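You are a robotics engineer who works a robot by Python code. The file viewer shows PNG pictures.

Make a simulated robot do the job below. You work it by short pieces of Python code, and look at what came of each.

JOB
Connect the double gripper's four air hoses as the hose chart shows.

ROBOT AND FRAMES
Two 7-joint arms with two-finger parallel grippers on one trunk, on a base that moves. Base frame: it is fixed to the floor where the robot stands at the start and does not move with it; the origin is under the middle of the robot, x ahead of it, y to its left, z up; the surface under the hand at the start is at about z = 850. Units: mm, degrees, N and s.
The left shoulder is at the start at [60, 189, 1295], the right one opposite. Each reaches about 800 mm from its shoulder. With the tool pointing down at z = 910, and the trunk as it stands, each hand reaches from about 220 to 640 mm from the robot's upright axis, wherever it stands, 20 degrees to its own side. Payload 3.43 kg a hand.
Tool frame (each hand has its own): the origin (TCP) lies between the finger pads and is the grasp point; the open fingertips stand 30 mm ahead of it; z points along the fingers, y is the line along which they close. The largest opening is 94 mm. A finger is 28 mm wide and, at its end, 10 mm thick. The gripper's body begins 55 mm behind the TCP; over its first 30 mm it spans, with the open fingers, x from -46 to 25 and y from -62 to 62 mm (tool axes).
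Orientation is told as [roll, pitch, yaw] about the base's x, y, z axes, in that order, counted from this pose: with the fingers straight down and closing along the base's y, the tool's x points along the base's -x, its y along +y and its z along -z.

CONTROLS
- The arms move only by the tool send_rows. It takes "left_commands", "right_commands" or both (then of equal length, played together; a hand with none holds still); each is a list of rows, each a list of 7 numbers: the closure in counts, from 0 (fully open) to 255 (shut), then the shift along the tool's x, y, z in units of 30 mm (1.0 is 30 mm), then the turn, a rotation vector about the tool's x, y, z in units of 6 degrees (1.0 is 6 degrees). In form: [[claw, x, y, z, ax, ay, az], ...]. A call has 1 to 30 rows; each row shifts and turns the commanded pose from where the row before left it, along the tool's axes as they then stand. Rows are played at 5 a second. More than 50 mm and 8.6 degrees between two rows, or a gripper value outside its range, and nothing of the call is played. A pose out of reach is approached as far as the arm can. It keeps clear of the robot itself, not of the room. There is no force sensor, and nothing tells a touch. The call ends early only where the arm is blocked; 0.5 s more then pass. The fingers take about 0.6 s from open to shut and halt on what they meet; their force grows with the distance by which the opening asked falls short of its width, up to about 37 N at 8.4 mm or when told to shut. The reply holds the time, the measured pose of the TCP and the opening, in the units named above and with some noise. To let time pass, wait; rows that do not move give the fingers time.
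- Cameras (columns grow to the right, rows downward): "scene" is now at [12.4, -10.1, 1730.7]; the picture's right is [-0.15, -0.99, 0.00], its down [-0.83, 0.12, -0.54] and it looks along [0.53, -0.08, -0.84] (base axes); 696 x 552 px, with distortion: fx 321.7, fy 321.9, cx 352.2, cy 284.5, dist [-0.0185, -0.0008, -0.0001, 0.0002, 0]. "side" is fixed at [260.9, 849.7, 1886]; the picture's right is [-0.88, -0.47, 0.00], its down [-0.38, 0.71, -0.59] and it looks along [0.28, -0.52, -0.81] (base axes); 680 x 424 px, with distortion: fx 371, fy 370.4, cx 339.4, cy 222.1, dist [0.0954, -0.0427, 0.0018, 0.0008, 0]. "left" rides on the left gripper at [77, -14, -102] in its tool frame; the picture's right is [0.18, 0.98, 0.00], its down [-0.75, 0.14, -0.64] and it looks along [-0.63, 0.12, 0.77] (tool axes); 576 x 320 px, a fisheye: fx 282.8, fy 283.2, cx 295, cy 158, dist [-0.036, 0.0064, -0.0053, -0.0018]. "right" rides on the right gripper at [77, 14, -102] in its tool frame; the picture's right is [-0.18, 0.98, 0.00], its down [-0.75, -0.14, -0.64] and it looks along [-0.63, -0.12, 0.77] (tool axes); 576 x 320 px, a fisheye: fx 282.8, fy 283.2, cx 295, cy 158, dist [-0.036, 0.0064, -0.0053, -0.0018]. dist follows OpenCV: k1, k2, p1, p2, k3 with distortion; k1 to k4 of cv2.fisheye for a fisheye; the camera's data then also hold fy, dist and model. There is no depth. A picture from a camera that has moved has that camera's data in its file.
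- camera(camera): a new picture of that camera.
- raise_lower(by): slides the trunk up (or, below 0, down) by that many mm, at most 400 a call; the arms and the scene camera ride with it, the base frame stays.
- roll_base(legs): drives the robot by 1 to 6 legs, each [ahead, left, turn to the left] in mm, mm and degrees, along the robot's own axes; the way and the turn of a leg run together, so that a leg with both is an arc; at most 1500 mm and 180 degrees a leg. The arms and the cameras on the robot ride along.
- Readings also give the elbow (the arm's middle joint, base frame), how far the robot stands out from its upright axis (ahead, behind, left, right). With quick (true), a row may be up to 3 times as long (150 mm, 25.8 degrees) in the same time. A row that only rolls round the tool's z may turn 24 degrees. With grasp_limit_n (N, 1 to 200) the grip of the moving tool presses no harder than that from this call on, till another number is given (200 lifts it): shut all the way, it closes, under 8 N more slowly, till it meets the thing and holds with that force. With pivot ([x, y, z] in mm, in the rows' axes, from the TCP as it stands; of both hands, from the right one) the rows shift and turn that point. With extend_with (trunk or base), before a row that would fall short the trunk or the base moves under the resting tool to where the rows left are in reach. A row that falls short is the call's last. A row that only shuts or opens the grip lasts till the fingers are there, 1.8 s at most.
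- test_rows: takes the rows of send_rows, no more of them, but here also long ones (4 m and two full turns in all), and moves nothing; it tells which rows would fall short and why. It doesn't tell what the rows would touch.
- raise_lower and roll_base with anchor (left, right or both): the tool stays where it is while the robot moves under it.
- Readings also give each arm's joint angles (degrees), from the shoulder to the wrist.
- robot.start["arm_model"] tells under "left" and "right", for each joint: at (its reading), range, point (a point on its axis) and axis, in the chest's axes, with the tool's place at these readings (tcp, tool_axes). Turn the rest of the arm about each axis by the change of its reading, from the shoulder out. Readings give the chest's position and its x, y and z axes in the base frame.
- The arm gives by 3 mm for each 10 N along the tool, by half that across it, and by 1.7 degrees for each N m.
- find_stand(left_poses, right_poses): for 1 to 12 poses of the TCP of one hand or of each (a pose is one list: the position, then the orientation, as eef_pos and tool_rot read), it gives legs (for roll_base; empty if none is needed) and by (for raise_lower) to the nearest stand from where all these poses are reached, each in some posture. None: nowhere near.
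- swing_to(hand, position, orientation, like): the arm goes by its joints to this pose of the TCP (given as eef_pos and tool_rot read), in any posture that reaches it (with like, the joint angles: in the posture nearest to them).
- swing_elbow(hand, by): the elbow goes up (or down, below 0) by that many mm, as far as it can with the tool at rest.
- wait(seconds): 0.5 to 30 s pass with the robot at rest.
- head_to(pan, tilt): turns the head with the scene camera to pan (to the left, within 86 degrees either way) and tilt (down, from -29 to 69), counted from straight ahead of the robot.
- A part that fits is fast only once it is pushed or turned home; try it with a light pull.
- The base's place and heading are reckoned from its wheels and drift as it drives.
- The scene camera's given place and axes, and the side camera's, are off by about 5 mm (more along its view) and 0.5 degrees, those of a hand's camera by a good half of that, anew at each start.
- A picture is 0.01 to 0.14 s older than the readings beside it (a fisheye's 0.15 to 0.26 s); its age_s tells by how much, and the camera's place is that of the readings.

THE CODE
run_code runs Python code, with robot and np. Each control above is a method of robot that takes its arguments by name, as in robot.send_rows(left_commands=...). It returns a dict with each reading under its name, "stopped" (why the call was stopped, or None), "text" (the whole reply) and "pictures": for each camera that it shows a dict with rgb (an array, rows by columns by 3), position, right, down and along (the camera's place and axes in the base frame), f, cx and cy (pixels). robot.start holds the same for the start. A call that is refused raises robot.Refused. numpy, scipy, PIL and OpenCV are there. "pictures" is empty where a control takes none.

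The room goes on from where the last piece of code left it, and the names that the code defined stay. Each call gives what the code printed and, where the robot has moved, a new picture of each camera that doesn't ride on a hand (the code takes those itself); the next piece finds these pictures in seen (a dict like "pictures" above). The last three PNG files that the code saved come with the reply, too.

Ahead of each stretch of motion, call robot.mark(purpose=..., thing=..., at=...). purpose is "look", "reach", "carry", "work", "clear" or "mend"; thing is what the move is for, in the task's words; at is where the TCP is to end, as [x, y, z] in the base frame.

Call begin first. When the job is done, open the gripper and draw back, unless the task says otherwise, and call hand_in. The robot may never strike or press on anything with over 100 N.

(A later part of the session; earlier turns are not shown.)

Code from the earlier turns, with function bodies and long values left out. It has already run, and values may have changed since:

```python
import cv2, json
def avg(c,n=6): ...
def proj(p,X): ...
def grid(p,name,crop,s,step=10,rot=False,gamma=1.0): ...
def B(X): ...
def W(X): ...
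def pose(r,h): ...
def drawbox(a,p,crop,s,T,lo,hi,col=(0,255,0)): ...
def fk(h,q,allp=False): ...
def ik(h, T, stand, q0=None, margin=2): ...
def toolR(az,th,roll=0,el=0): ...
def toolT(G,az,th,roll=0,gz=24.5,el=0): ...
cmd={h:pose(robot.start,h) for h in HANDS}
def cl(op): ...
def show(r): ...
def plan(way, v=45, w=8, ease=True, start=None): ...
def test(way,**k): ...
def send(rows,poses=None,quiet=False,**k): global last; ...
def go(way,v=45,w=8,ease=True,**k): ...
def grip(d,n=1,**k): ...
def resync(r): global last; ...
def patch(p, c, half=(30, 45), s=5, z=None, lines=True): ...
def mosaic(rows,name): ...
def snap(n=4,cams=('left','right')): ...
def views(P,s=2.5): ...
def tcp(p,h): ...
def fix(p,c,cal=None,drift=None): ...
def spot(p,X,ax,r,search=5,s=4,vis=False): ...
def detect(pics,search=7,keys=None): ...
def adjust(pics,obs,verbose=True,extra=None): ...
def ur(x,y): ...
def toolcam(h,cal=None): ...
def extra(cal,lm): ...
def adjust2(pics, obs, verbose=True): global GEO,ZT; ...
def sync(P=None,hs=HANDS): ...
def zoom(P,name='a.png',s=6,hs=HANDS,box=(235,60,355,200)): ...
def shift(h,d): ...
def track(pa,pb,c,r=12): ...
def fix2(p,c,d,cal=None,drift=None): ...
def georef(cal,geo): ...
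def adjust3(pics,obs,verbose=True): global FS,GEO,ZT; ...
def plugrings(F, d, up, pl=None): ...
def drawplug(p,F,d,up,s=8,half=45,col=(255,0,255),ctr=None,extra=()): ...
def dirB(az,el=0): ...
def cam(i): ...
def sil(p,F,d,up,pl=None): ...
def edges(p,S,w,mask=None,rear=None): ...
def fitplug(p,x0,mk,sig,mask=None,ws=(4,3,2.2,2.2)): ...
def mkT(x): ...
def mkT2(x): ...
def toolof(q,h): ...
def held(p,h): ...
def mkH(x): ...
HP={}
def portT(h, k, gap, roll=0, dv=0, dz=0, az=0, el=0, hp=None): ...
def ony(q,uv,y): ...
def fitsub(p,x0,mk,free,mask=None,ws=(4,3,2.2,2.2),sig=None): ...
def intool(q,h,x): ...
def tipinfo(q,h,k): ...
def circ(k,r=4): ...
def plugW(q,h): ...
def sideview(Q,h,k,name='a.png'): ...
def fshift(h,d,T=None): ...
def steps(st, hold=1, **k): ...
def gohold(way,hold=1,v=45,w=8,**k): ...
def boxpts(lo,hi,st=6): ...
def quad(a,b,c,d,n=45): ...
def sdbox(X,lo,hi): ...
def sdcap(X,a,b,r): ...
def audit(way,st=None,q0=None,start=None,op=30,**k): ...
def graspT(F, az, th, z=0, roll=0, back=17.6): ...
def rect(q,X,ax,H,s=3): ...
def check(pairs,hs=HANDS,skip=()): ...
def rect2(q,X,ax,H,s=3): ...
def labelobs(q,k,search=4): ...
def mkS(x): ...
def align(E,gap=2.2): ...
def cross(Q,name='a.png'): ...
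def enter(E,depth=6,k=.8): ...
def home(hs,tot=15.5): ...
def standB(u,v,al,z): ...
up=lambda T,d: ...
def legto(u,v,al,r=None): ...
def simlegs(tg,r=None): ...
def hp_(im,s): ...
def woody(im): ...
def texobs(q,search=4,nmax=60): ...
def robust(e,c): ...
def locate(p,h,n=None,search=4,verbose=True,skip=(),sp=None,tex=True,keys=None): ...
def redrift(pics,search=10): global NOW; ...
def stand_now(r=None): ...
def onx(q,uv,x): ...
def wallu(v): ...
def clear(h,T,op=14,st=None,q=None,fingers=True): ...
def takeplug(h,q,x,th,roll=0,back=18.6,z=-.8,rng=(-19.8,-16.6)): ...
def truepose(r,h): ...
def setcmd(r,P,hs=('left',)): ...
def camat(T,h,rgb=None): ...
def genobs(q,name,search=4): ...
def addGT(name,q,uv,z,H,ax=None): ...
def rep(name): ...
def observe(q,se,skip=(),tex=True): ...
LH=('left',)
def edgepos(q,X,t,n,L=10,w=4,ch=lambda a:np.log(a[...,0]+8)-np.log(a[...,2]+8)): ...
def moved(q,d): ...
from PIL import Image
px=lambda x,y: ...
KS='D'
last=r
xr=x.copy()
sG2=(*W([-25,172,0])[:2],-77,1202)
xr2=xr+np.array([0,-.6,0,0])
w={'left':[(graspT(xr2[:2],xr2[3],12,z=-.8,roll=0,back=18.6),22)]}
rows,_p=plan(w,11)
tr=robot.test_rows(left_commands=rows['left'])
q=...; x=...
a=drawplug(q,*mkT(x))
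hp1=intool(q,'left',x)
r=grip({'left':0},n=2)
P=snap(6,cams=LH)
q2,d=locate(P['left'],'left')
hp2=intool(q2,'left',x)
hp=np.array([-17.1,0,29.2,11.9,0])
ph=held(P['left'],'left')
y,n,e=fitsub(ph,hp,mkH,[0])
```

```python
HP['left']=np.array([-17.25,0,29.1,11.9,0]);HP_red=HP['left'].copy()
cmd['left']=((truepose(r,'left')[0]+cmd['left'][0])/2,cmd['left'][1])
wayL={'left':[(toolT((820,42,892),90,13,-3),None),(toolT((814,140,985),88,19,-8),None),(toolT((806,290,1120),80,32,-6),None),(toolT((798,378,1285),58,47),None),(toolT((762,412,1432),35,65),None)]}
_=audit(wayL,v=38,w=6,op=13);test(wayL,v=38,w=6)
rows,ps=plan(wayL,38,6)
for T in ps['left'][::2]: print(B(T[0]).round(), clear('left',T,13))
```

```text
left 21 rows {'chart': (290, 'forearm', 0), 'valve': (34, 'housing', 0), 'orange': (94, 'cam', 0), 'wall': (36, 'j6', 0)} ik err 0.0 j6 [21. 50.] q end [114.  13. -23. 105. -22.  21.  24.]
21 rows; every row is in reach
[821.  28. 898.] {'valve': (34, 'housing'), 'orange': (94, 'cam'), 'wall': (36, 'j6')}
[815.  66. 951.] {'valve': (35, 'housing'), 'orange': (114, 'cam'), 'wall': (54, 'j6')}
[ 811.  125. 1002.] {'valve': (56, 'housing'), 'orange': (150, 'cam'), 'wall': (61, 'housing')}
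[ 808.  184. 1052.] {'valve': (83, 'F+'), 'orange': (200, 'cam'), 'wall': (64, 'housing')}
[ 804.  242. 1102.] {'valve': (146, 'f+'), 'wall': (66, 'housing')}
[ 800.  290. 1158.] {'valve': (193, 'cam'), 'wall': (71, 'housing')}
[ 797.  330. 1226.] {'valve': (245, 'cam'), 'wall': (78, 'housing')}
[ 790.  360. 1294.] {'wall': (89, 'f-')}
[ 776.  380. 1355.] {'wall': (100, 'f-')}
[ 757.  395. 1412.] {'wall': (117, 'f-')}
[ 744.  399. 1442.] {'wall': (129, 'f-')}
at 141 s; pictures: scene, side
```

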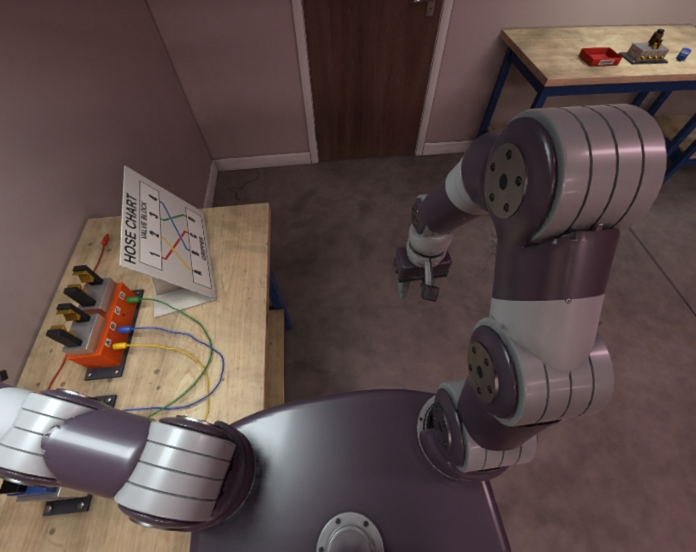

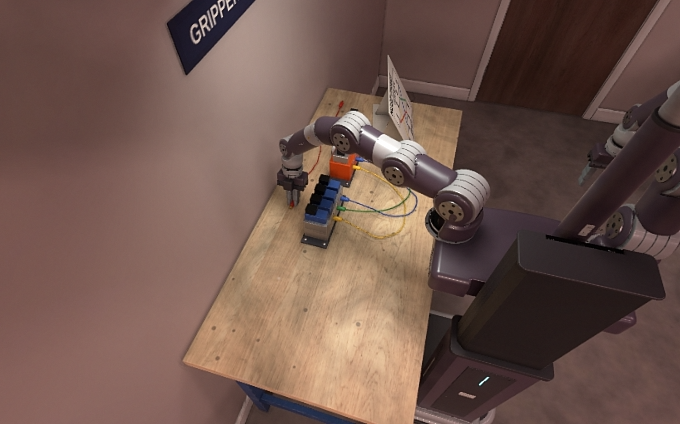

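```python
robot.mark(purpose='carry',thing='red hose to port C',at=[float(v) for v in portT('left','C',17.5,roll=-18)[0]])
r=go(wayL,v=38,w=6)
s=avg('side',4);cs=dict(cam(4));cs['rgb']=s['rgb']
Image.fromarray(s['rgb'][60:330,180:450]).resize((1080,1080),Image.BICUBIC).save('a.png')
P=snap(2,cams=LH);Image.fromarray(P['left']['rgb']).resize((1152,640),Image.LANCZOS).save('b.png')
```

```text
t 146.5 stopped: None base [75.5, 219.5, -77.0] chest z 1203.1
  left B [ 742.53  398.75 1439.9 ] rot [0.2, -65.1, 45.7] open 12.8 err [-1.28 -0.52 -2.45] [ 0.13 -0.03 -0.12] q [115.1, 10.4, -17.0, 102.9, -20.7, 20.2, 22.8]
  right B [ -67.89 -156.93 1076.6 ] rot [-0.2, -0.3, -76.7] open 39.8 err [138.15  22.72   0.7 ] [-0.1   0.1  -0.19] q [1.3, 7.8, 15.9, 124.3, -0.3, 31.7, -1.3]
at 147 s; pictures: scene, side, a.png, b.png
```

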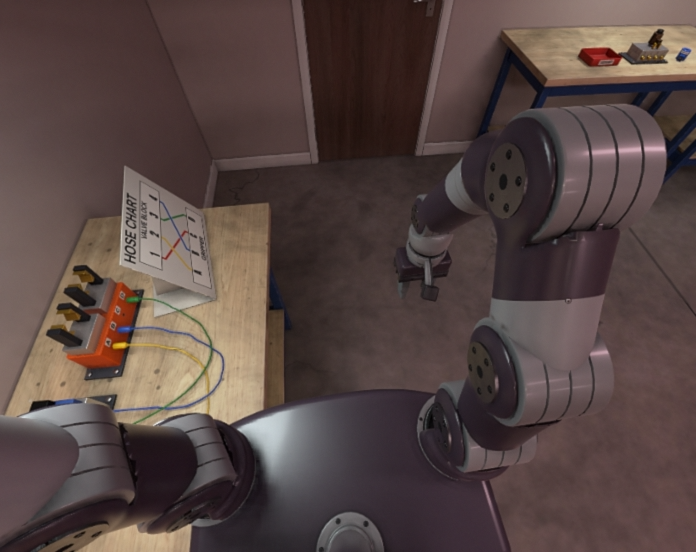

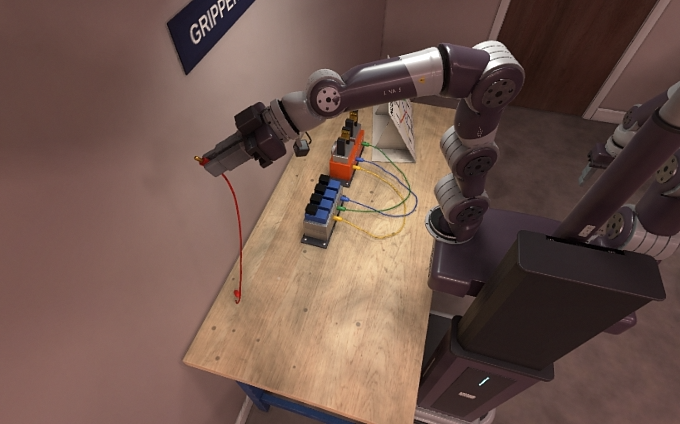

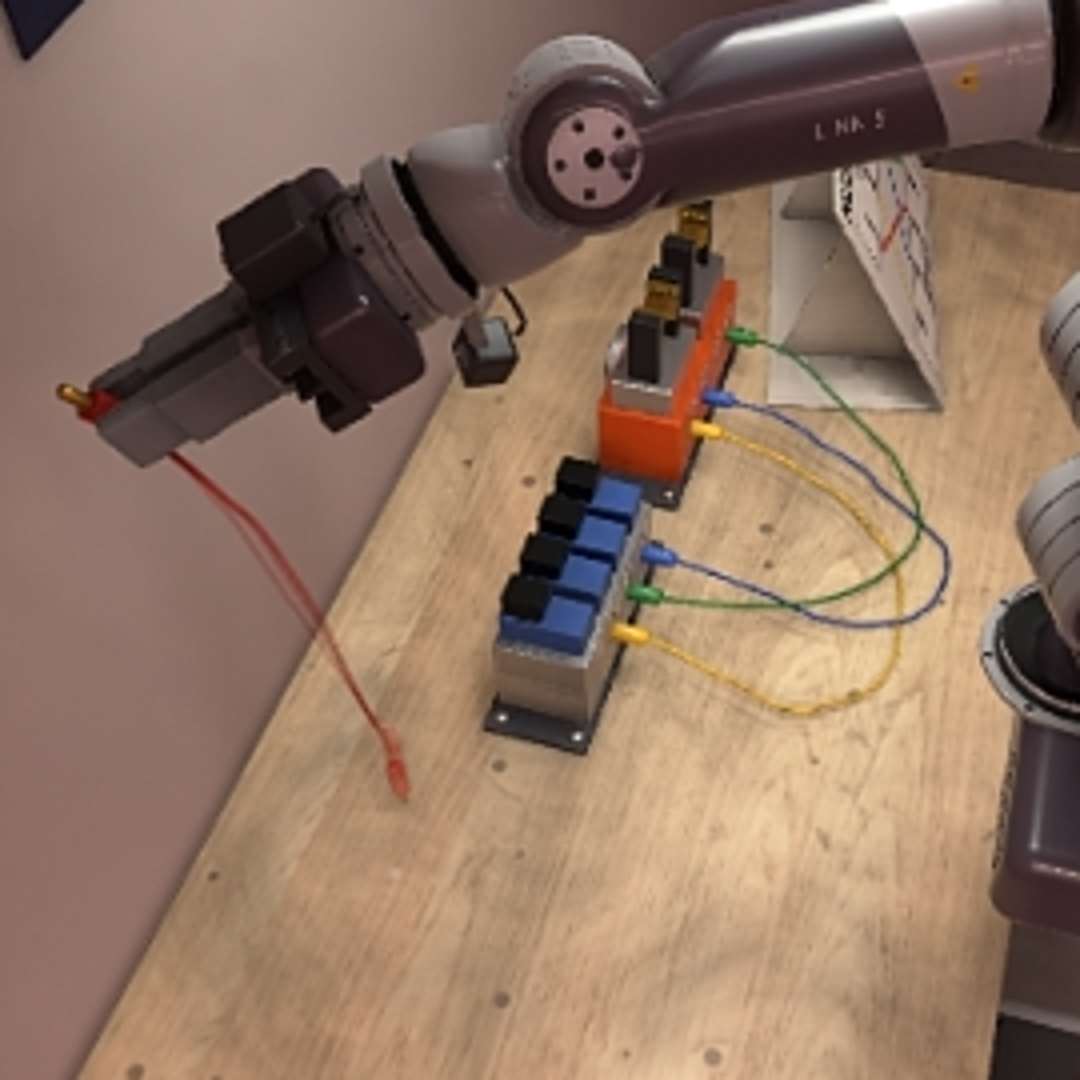

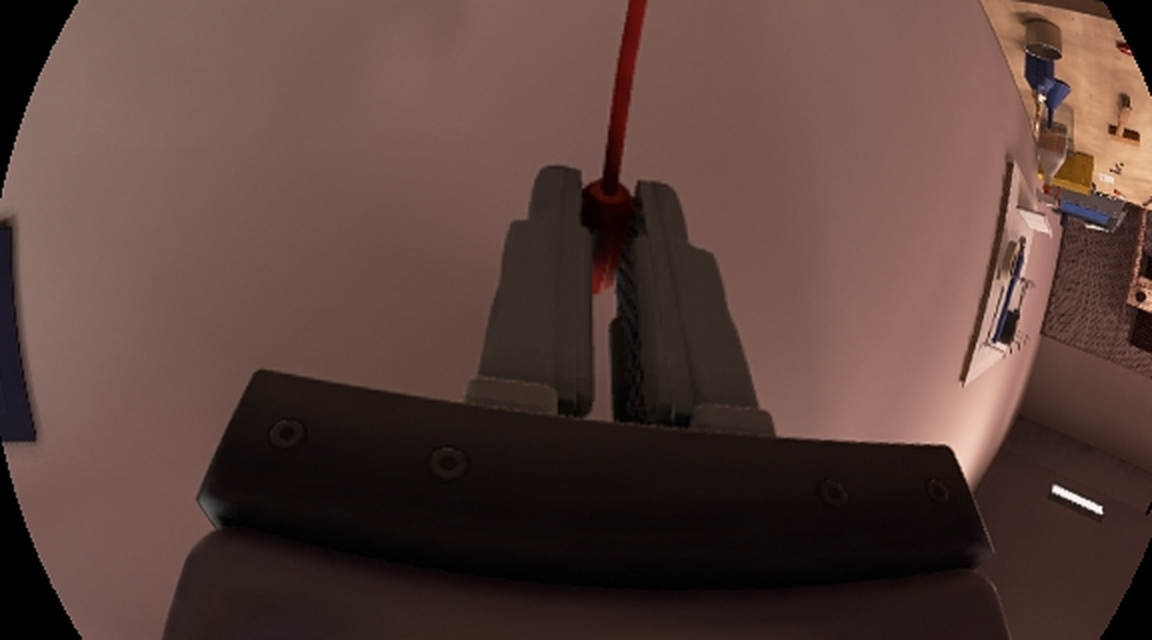

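```python
import time
ims=[];
for i in range(8):
    rr=robot.camera(camera='side');ims.append(rr['pictures']['side']['rgb'][140:340,180:330]);time.sleep(.12)
    print(rr.get('time'),end=' ')
mosaic([[cv2.resize(a,None,fx=2,fy=2,interpolation=cv2.INTER_CUBIC) for a in ims[:4]],[cv2.resize(a,None,fx=2,fy=2,interpolation=cv2.INTER_CUBIC) for a in ims[4:]]],'a.png')
print(proj(cs,W([762,412,850])),proj(cs,W([740,400,850])))
```

```text
None None None None None None None None [[264.39 304.19]] [[272.91 302.54]]
at 152 s; pictures: a.png
```

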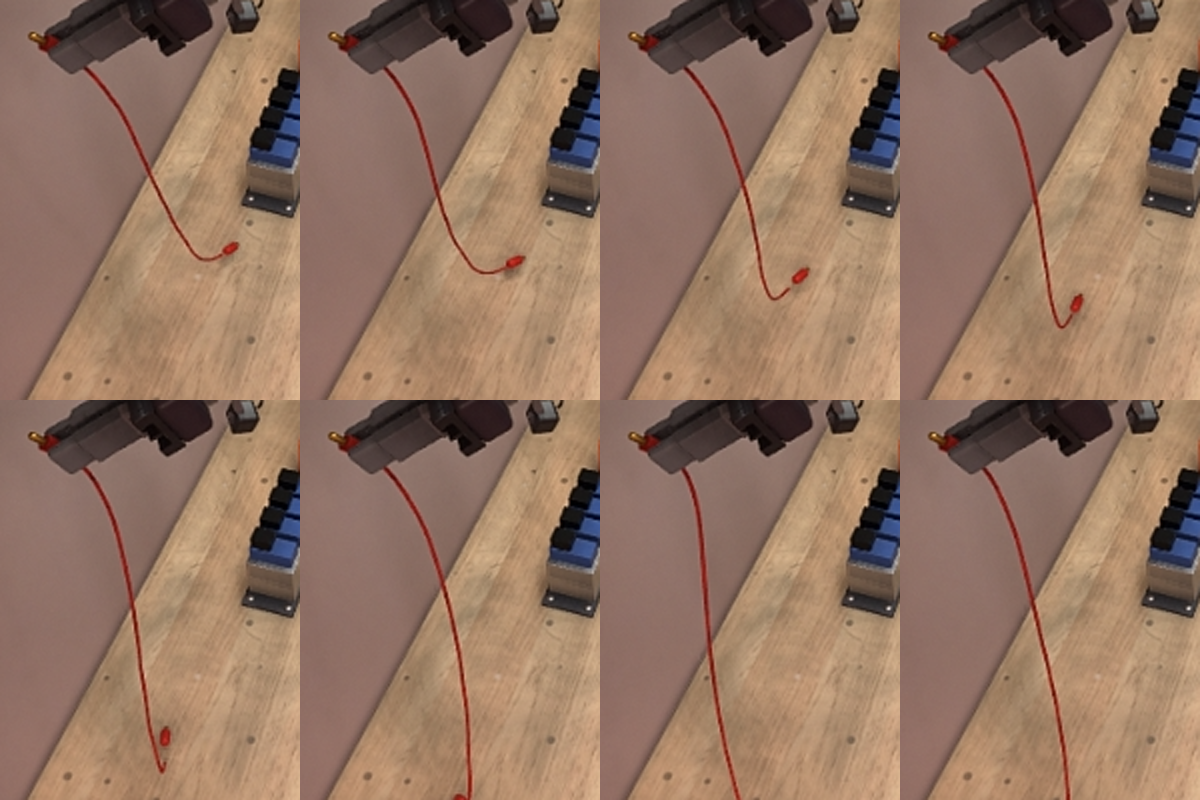

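```python
r=go({'left':[(toolT((715,398,1362),33,60),None)]},v=24,w=5)
ims=[]
for i in range(8):
    rr=robot.camera(camera='side');ims.append(rr['pictures']['side']['rgb'][140:400,180:375]);time.sleep(.1)
mosaic([[cv2.resize(a,None,fx=1.6,fy=1.6,interpolation=cv2.INTER_CUBIC) for a in ims[:4]],[cv2.resize(a,None,fx=1.6,fy=1.6,interpolation=cv2.INTER_CUBIC) for a in ims[4:]]],'a.png')
```

```text
t 156.3 stopped: None base [75.5, 219.6, -77.0] chest z 1203.1
  left B [ 695.49  384.76 1371.4 ] rot [-0.4, -59.8, 44.3] open 12.7 err [-1.71 -1.68 -2.85] [-0.28  0.06 -0.05] q [118.8, 1.9, -12.6, 118.5, -7.8, 12.5, 8.8]
  right B [ -68.11 -156.99 1076.5 ] rot [-0.2, -0.3, -76.7] open 39.8 err [137.94  22.66   0.6 ] [-0.1   0.1  -0.19] q [1.3, 7.8, 15.9, 124.3, -0.3, 31.7, -1.3]
at 157 s; pictures: scene, side, a.png
```

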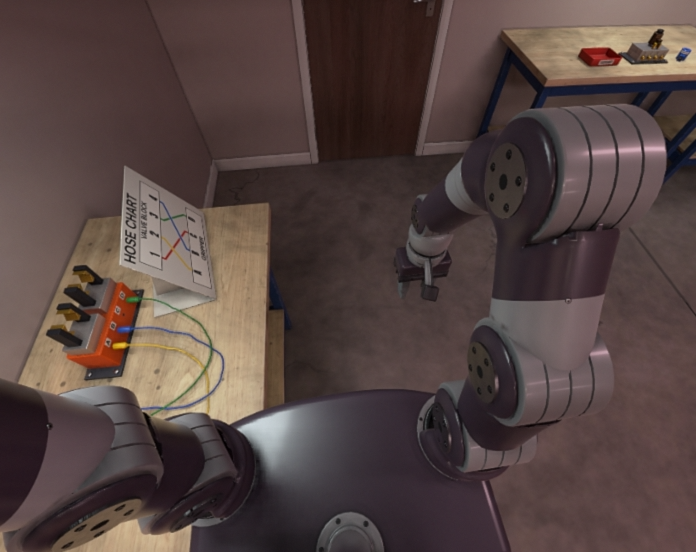

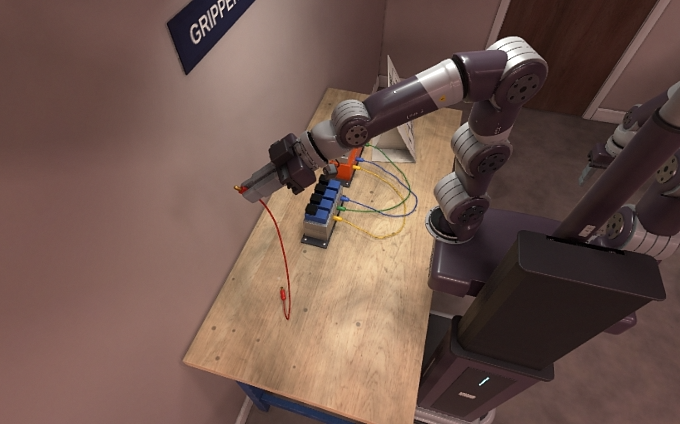

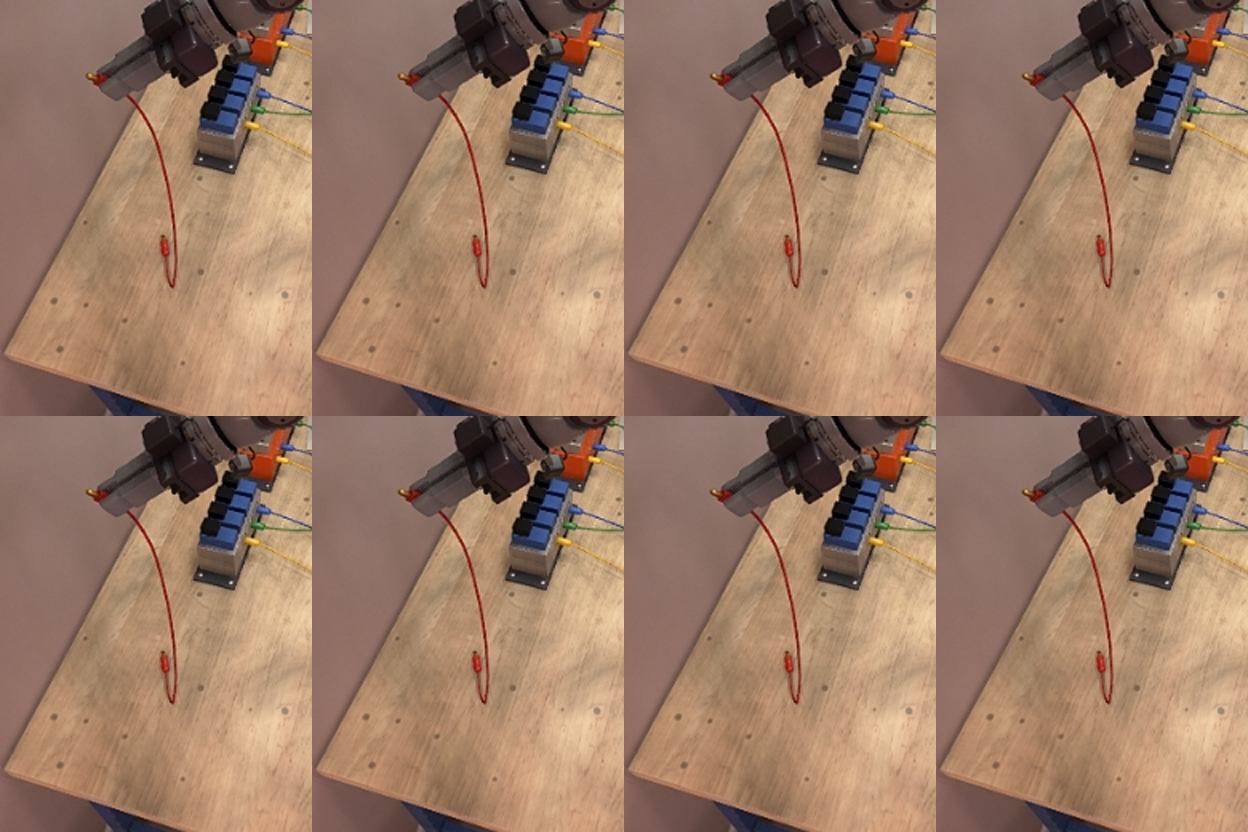

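```python
leg=legto(-25,172,88);print(leg)
p0=truepose(last,'left')[0]
r=robot.roll_base(legs=[leg]);last=r;print(r['stopped']);show(r)
redrift([(avg('scene',3),'scene')],6)
cmd['left']=truepose(r,'left');print(B(cmd['left'][0]),B(np.r_[stand_now()[:2],0]))
s=avg('side',3);cs=dict(cam(4));cs['rgb']=s['rgb']
Image.fromarray(s['rgb'][100:370,200:470]).resize((1080,1080),Image.BICUBIC).save('a.png')
```

```text
[24.6, -142.6, 0.0]
None
t 158.5 stopped: None base [-61.3, 164.3, -76.8] chest z 1202.8
  left B [ 552.27  355.45 1373.  ] rot [-0.5, -59.8, 44.3] open 12.7 err [-144.94  -30.99   -1.25] [-0.32  0.03 -0.13] q [118.8, 1.8, -12.6, 118.6, -7.8, 12.5, 8.8]
  right B [-208.5  -186.95 1076.2 ] rot [-0.2, -0.3, -76.7] open 39.8 err [-2.46 -7.3   0.3 ] [-0.1   0.1  -0.19] q [1.3, 7.8, 15.9, 124.3, -0.2, 31.7, -1.3]
drift [-0.37  3.26  0.22] [4] [[-0.01  0.02 -0.    0.    0.    0.  ]]
[ 551.18  360.8  1373.  ] [-29.22 176.14   0.  ]
at 159 s; pictures: scene, side, a.png
```

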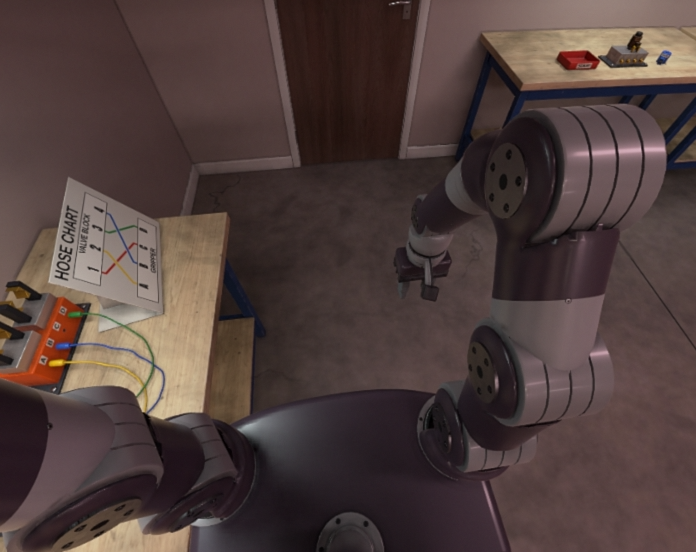

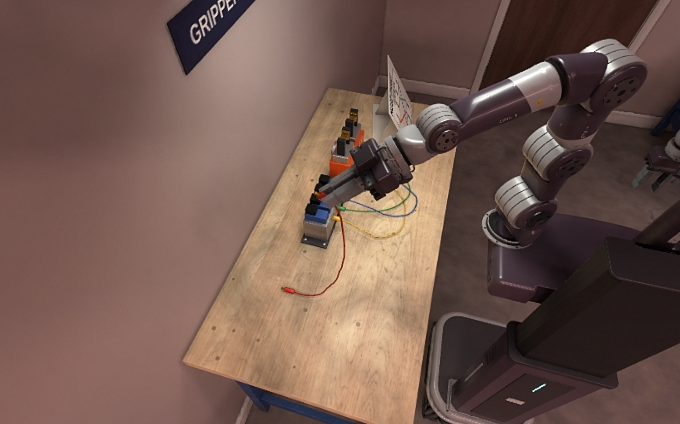

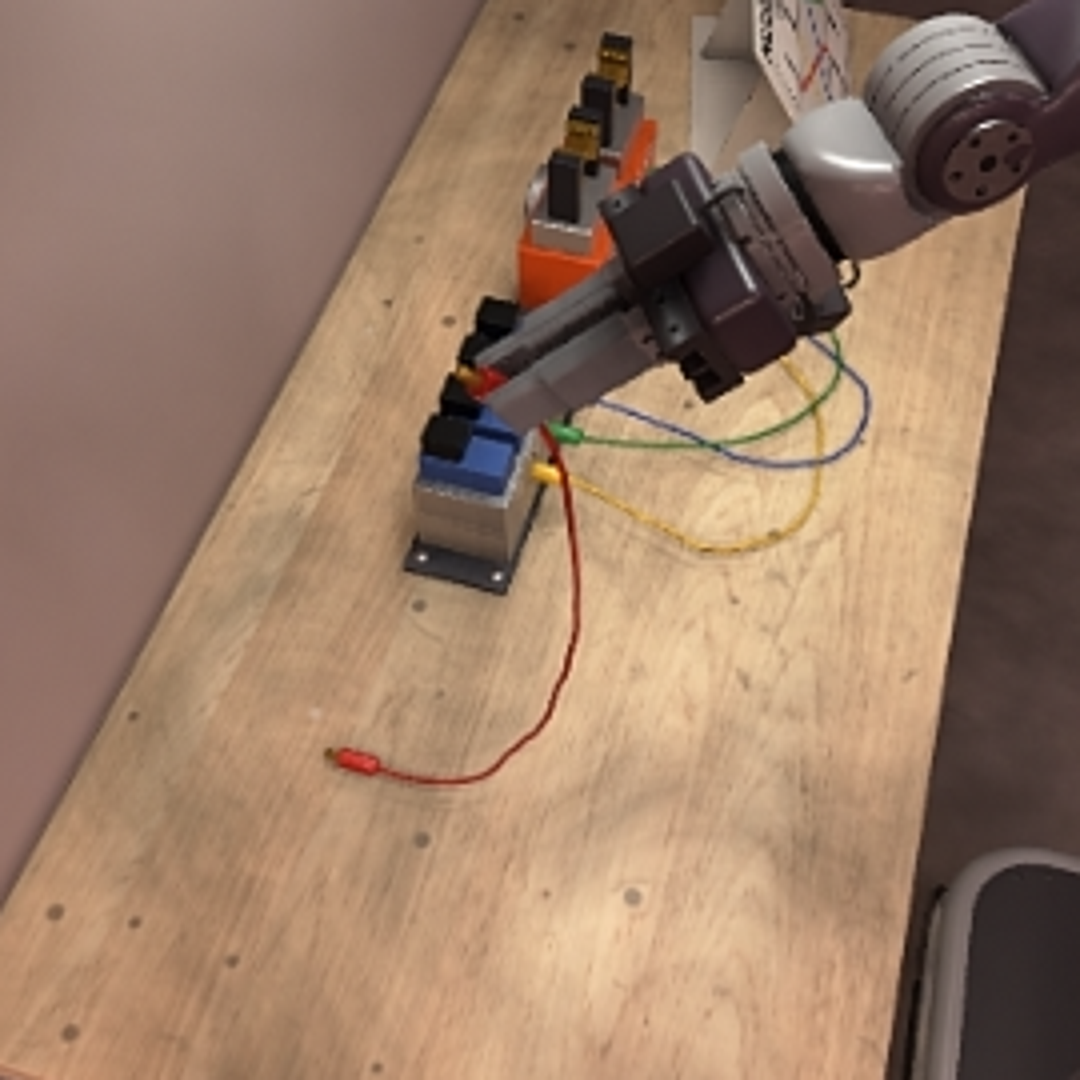

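```python
RC=-19
TpC=portT('left','C',19,roll=RC)
wayC={'left':[(toolT((515,275,1325),22,50),None),(toolT((484,115,1222),6,33,-5),None),(toolT((522,-70,1070),-5,19,-14),None),(portT('left','C',66,roll=RC,dv=52,dz=72),None),(portT('left','C',32,roll=RC,dv=7,dz=18),None)]}
_=audit(wayC,v=38,w=6,op=13);test(wayC,v=38,w=6)
rows,ps=plan(wayC,38,6)
for T in ps['left'][::2]: print(B(T[0]).round(), clear('left',T,13))
```

```text
left 21 rows {'valve': (144, 'f+', 14), 'orange': (34, 'f-', 20), 'wall': (280, 'bump', 20), 'chart': (24, 'housing', 20)} ik err 0.0 j6 [12. 27.] q end [51. 64. -2. 78. 22. 20. 21.]
21 rows; every row is in reach
[ 540.  346. 1369.] {'wall': (333, 'f-')}
[ 503.  286. 1348.] {'wall': (371, 'f-')}
[ 488.  216. 1314.] {'wall': (389, 'f-')}
[ 476.  149. 1268.] {'wall': (404, 'f-')}
[ 469.   86. 1219.] {'wall': (415, 'f-')}
[ 482.   25. 1168.] {'wall': (406, 'f+')}
[ 505.  -36. 1115.] {'chart': (222, 'f-'), 'valve': (175, 'f+'), 'orange': (180, 'f-'), 'wall': (383, 'bump')}
[ 526.  -98. 1068.] {'chart': (157, 'f-'), 'valve': (144, 'f+'), 'orange': (136, 'f-'), 'wall': (358, 'bump')}
[ 551. -162. 1024.] {'chart': (87, 'housing'), 'valve': (151, 'housing'), 'orange': (102, 'f+'), 'wall': (332, 'bump')}
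[ 582. -216.  974.] {'chart': (35, 'housing'), 'valve': (145, 'housing'), 'orange': (56, 'f+'), 'wall': (300, 'bump')}
[ 603. -240.  942.] {'chart': (24, 'housing'), 'valve': (152, 'housing'), 'orange': (34, 'f-'), 'wall': (280, 'bump')}
at 160 s; pictures: scene, side
```

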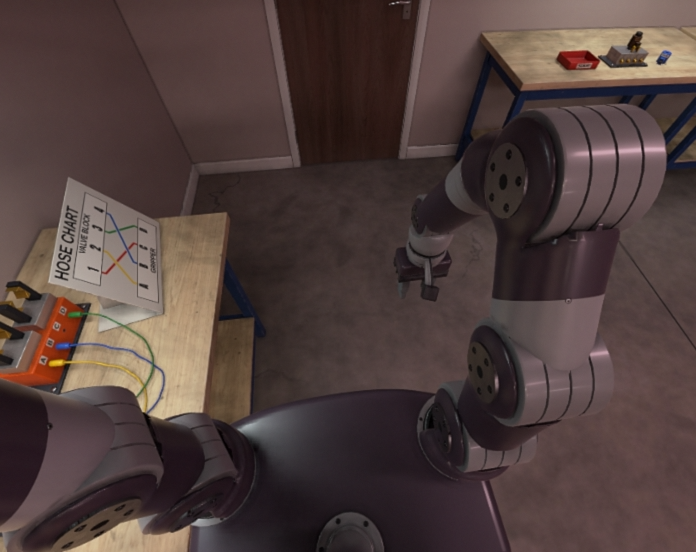

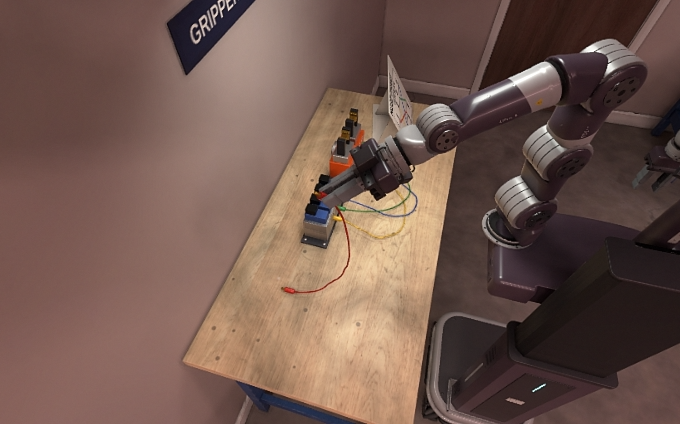

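```python
wayC['left'][3]=(portT('left','C',56,roll=RC-1,dv=44,dz=58),None)
r=gohold({'left':wayC['left'][:4]},hold=1,v=38,w=6)
P=snap(cams=LH)
redrift([(P['left'],'left'),(avg('scene',3),'scene')],8)
q,d=locate(P['left'],'left');print(B(toolof(q,'left')[0]),B(cmd['left'][0]))
Image.fromarray(P['left']['rgb']).resize((1152,640),Image.LANCZOS).save('a.png')
ph=held(P['left'],'left');y,n,e=fitsub(ph,HP['left'],mkH,[0]);print(y,n,e)
Image.fromarray(drawplug(ph,*mkH(HP['left']))).save('b.png')
```

```text
t 165.1 stopped: None base [-61.2, 164.4, -76.8] chest z 1203.5
  left B [ 578.74 -209.07  979.1 ] rot [-20.3, -11.2, 15.6] open 12.7 err [ 0.42 -6.14 -2.56] [ 0.1  -0.02 -0.15] q [53.2, 47.9, 7.2, 90.3, 34.3, 15.6, 5.9]
  right B [-208.89 -187.89 1075.9 ] rot [-0.2, -0.2, -76.7] open 39.8 err [-2.84 -8.24  0.  ] [-0.    0.1  -0.19] q [1.3, 7.7, 15.9, 124.4, -0.2, 31.7, -1.3]
drift [-0.81  0.9   0.07] [23, 1] [[ 0.01 -1.08 -1.68 -0.04 -0.03  0.03]
 [-0.01  1.06  0.08  0.12 -0.    0.07]]
left dpose [-0.2  -1.06 -1.68] [-0.04 -0.03  0.02] +- [0.19 0.18 0.17] k1:0.1 k2:0.4 k4:4.6 L1:0.1 1:0.1 L2:0.1 L3:0.0 L4:0.1 LD:0.1 foot:0.9 gusset:0.3 plateL:1.5 boltL:1.5 vplateR:0.7 cornerR:0.7 tex 8 0.22
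[ 579.7  -207.95  978.09] [ 578.32 -202.93  981.66]
[-16.65   0.    29.1   11.9    0.  ] 37 0.2638053856096212
at 165 s; pictures: scene, side, a.png, b.png
```

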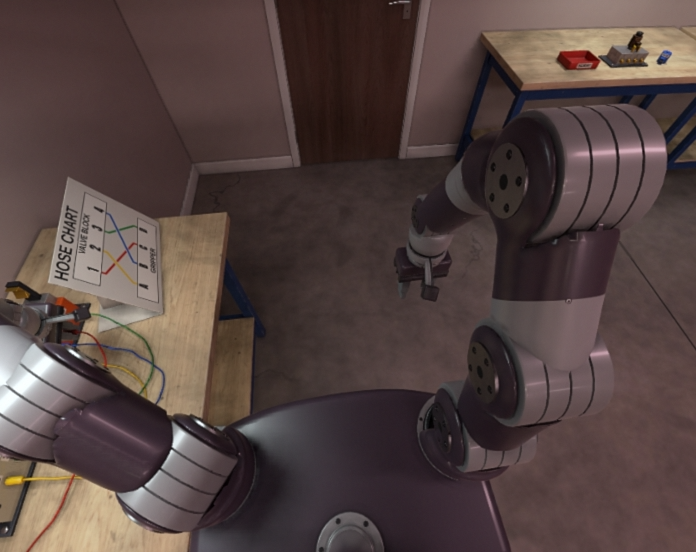

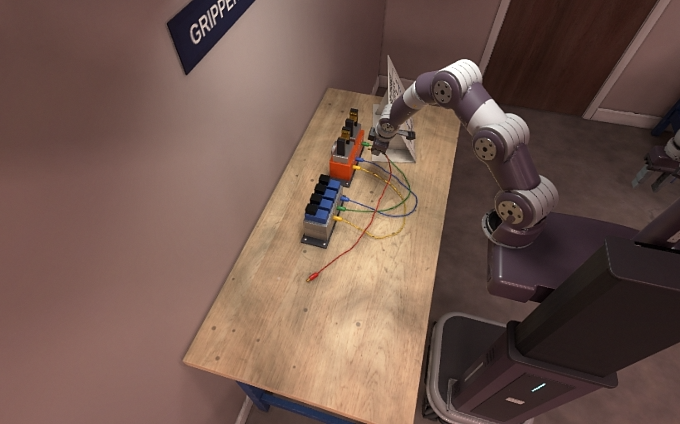

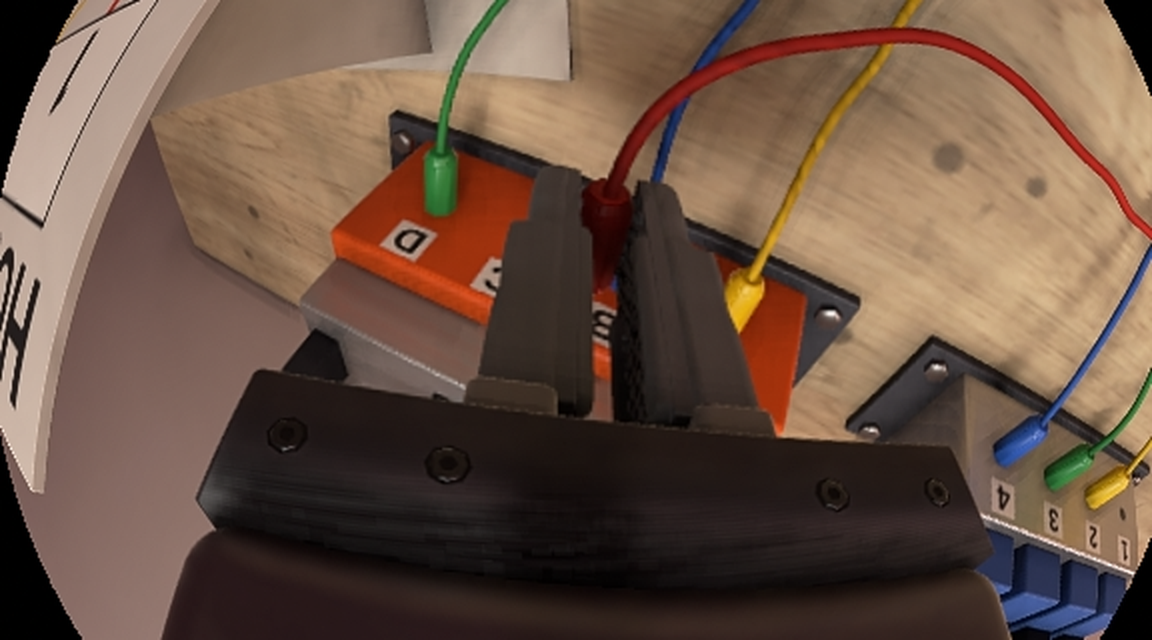

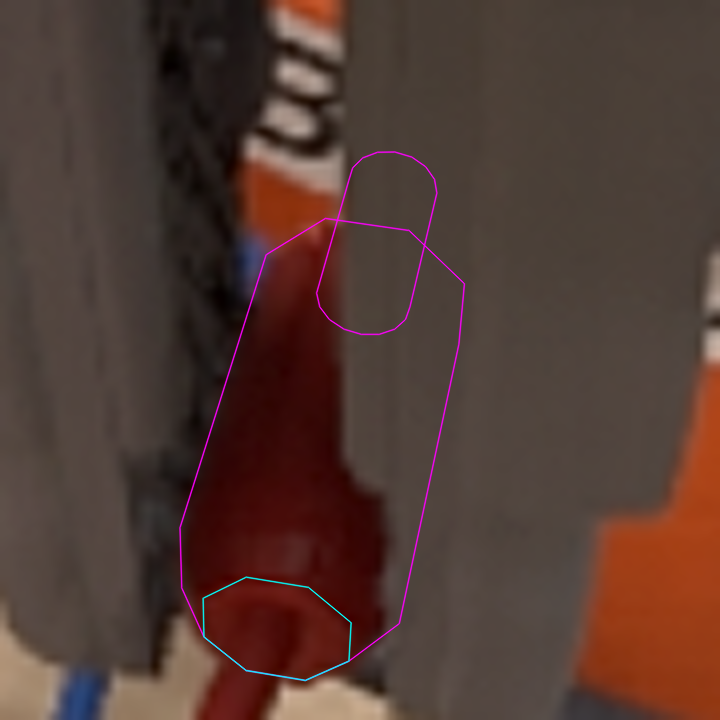

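```python
P=snap(10,cams=LH);qC0,d=locate(P['left'],'left')
crop=(280,80,325,160)
mosaic([[grid(q2,None,crop,11,rot=True,gamma=.6),grid(P['left'],None,crop,11,rot=True,gamma=.6)]],'a.png')
ph=held(P['left'],'left');ph0=held(q2,'left')
for pp in (ph0,ph):
    for fr in ([0],[0,3],[0,2,3]):
        y,n,e=fitsub(pp,HP['left'],mkH,fr);print(fr,y,n,round(e,2))
```

```text
left dpose [-0.2  -1.06 -1.68] [-0.04 -0.03  0.03] +- [0.19 0.18 0.17] k1:0.1 k2:0.4 k4:4.5 L1:0.2 1:0.1 L2:0.1 L3:0.0 L4:0.1 LD:0.1 foot:0.9 gusset:0.3 plateL:1.5 boltL:1.5 vplateR:0.7 cornerR:0.7 tex 8 0.22
[0] [-17.3   0.   29.1  11.9   0. ] 33 0.12
[0, 3] [-17.36   0.    29.1   10.28   0.  ] 35 0.16
[0, 2, 3] [-16.57   0.    27.99   8.12   0.  ] 39 0.09
[0] [-16.65   0.    29.1   11.9    0.  ] 36 0.29
[0, 3] [-16.28   0.    29.1   13.44   0.  ] 33 0.25
[0, 2, 3] [-16.38   0.    29.23  13.31   0.  ] 33 0.23
at 165 s; pictures: a.png
```

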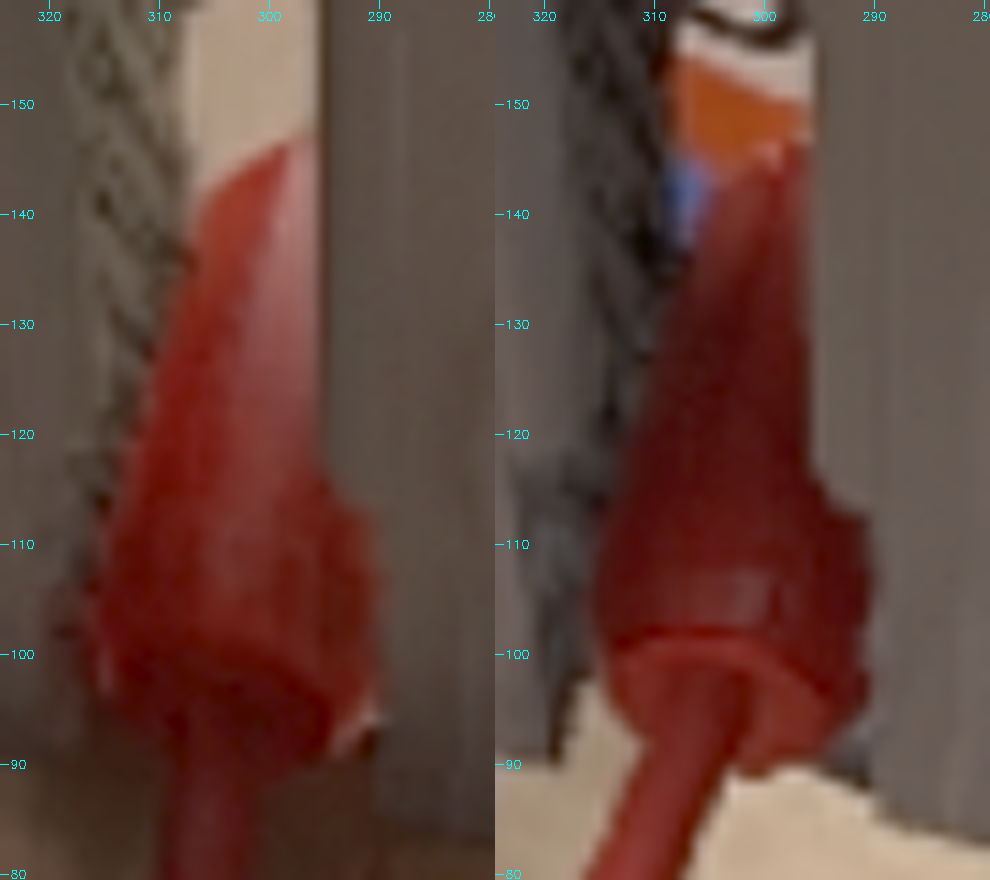

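```python
HP['left']=np.array([-16.9,0,29.4,13.,0])
cmd['left']=toolof(qC0,'left')
way={'left':[(portT('left','C',33,roll=RC,dv=7,dz=17),None),(portT('left','C',17.5,roll=RC),None)]}
_=audit(way,v=26,op=13);print(clear('left',portT('left','C',0,roll=RC),13),clear('left',portT('left','C',0,roll=RC),13,fingers=False))
r=gohold(way,hold=2,v=26)
PR={'left':'C'}
P,Q,E=check(PR,LH)
Image.fromarray(P['left']['rgb']).resize((1152,640),Image.LANCZOS).save('a.png')
Image.fromarray(drawplug(held(P['left'],'left'),*mkH(HP['left']))).save('b.png')
```

```text
left 3 rows {'chart': (24, 'housing', 1), 'valve': (149, 'housing', 0), 'orange': (19, 'f-', 2), 'wall': (267, 'bump', 2)} ik err 0.0 j6 [17. 20.] q end [51. 67.  1. 71. 19. 20. 23.]
{'chart': (28, 'cam'), 'valve': (146, 'housing'), 'orange': (2, 'f-'), 'wall': (249, 'bump')} {'chart': (28, 'cam'), 'valve': (146, 'housing'), 'orange': (8, 'bump'), 'wall': (249, 'bump')}
t 166.5 stopped: None base [-61.2, 164.4, -76.8] chest z 1203.5
  left B [ 617.25 -247.83  925.9 ] rot [-19.4, -11.9, 15.5] open 12.7 err [ 0.13 -0.91  2.16] [ 0.03  0.38 -0.44] q [51.6, 65.1, 1.4, 73.6, 21.7, 19.6, 19.6]
  right B [-208.71 -188.03 1075.9 ] rot [-0.2, -0.2, -76.7] open 39.8 err [-2.67 -8.38  0.  ] [-0.    0.1  -0.19] q [1.4, 7.7, 15.9, 124.4, -0.2, 31.7, -1.4]
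left dpose [0.99 0.15 0.16] [-0.05 -0.06  0.02] +- [0.21 0.16 0.16] k1:0.9 L4:0.4 LD:0.1 plateL:0.8 boltL:1.1 vplateR:0.4 cornerR:0.4 tex 6 0.29
left C tip-port (in,left,up) [-4.7   1.36  2.78] axis az,el [-0.31 -0.33]
at 166 s; pictures: scene, side, a.png, b.png
```

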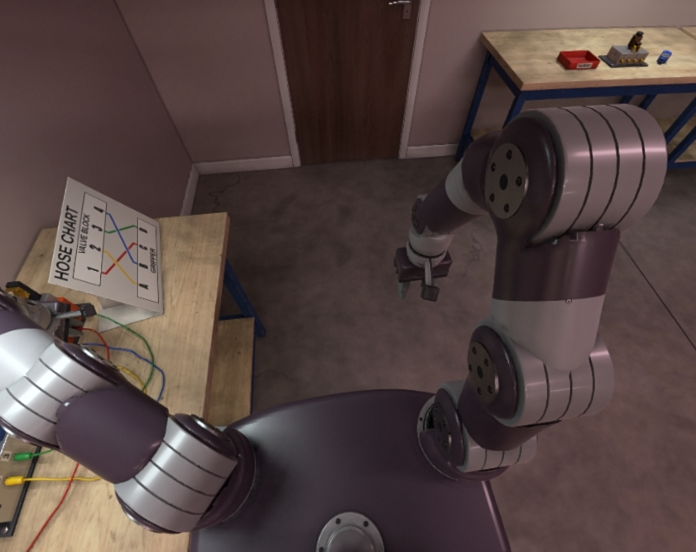

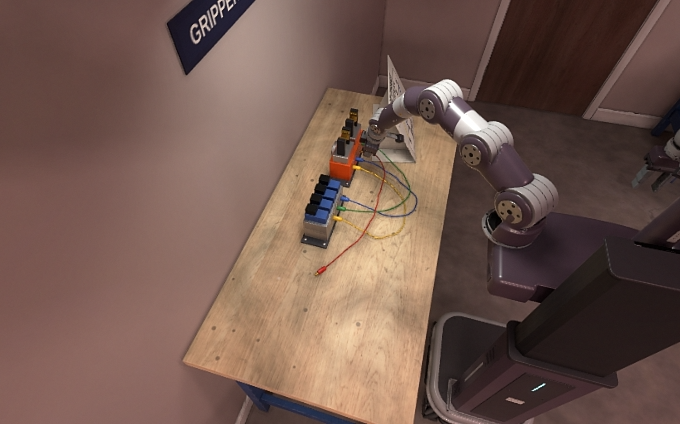

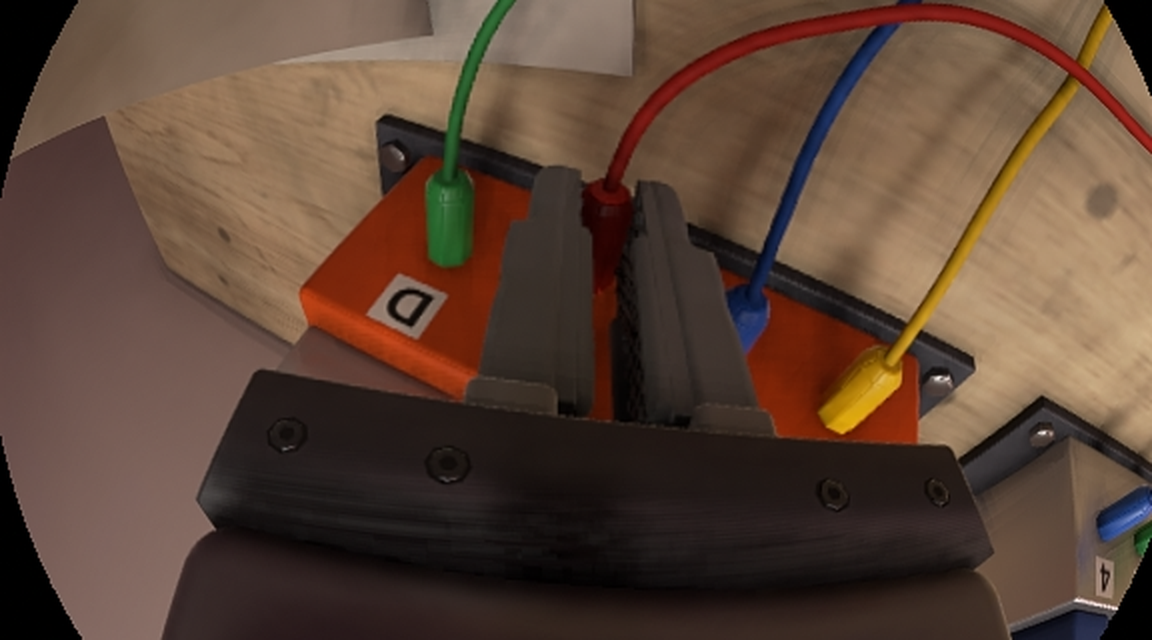

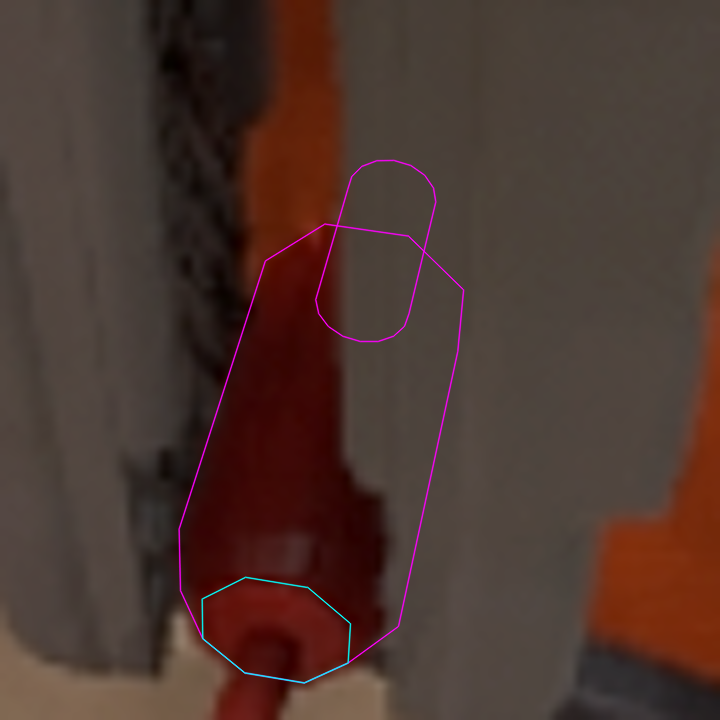

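```python
def seats(q,ks,fr=[0,1]):
    global KS
    for k in ks:
        KS=k
        try:
            x,n,e=fitsub(q,[0]*5,mkS,fr);print(k,x[:3],n,round(e,2))
        except Exception as ex: print(k,'fail',ex)
seats(Q['left'],'DA');seats(Q['left'],'DA',[1,2])
robot.mark(purpose='work',thing='red plug into port C',at=[float(v) for v in portT('left','C',0,roll=RC)[0]])
r=align(E)
P,Q,E=check(PR,LH);seats(Q['left'],'DA')
Image.fromarray(P['left']['rgb']).resize((1152,640),Image.LANCZOS).save('a.png')
```

```text
D [-0.19  0.03  0.  ] 67 0.19
A [-0.27  0.65  0.  ] 57 0.14
D [ 0.   -0.15 -0.33] 66 0.19
A [ 0.    0.79 -0.18] 57 0.13
t 167.3 stopped: None base [-61.2, 164.4, -76.8] chest z 1203.5
  left B [ 619.43 -247.13  923.2 ] rot [-19.4, -11.9, 15.5] open 12.7 err [-0.21  1.13  2.24] [ 0.03  0.38 -0.44] q [51.7, 66.0, 1.2, 72.5, 21.4, 20.0, 19.9]
  right B [-208.81 -188.01 1075.9 ] rot [-0.2, -0.2, -76.7] open 39.8 err [-2.77 -8.36  0.  ] [-0.    0.1  -0.19] q [1.4, 7.7, 15.9, 124.4, -0.2, 31.7, -1.4]
left dpose [-0.71 -0.24 -0.82] [ 0.01  0.   -0.03] +- [0.2  0.16 0.16] L4:0.9 LD:0.3 plateL:0.2 boltL:0.4 vplateR:0.2 cornerR:0.5 tex 6 0.11
left C tip-port (in,left,up) [-2.49  0.51 -0.4 ] axis az,el [-0.26 -0.25]
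D [-0.12  0.07  0.  ] 71 0.2
A [-0.54  1.04  0.  ] 64 0.23
at 167 s; pictures: scene, side, a.png
```

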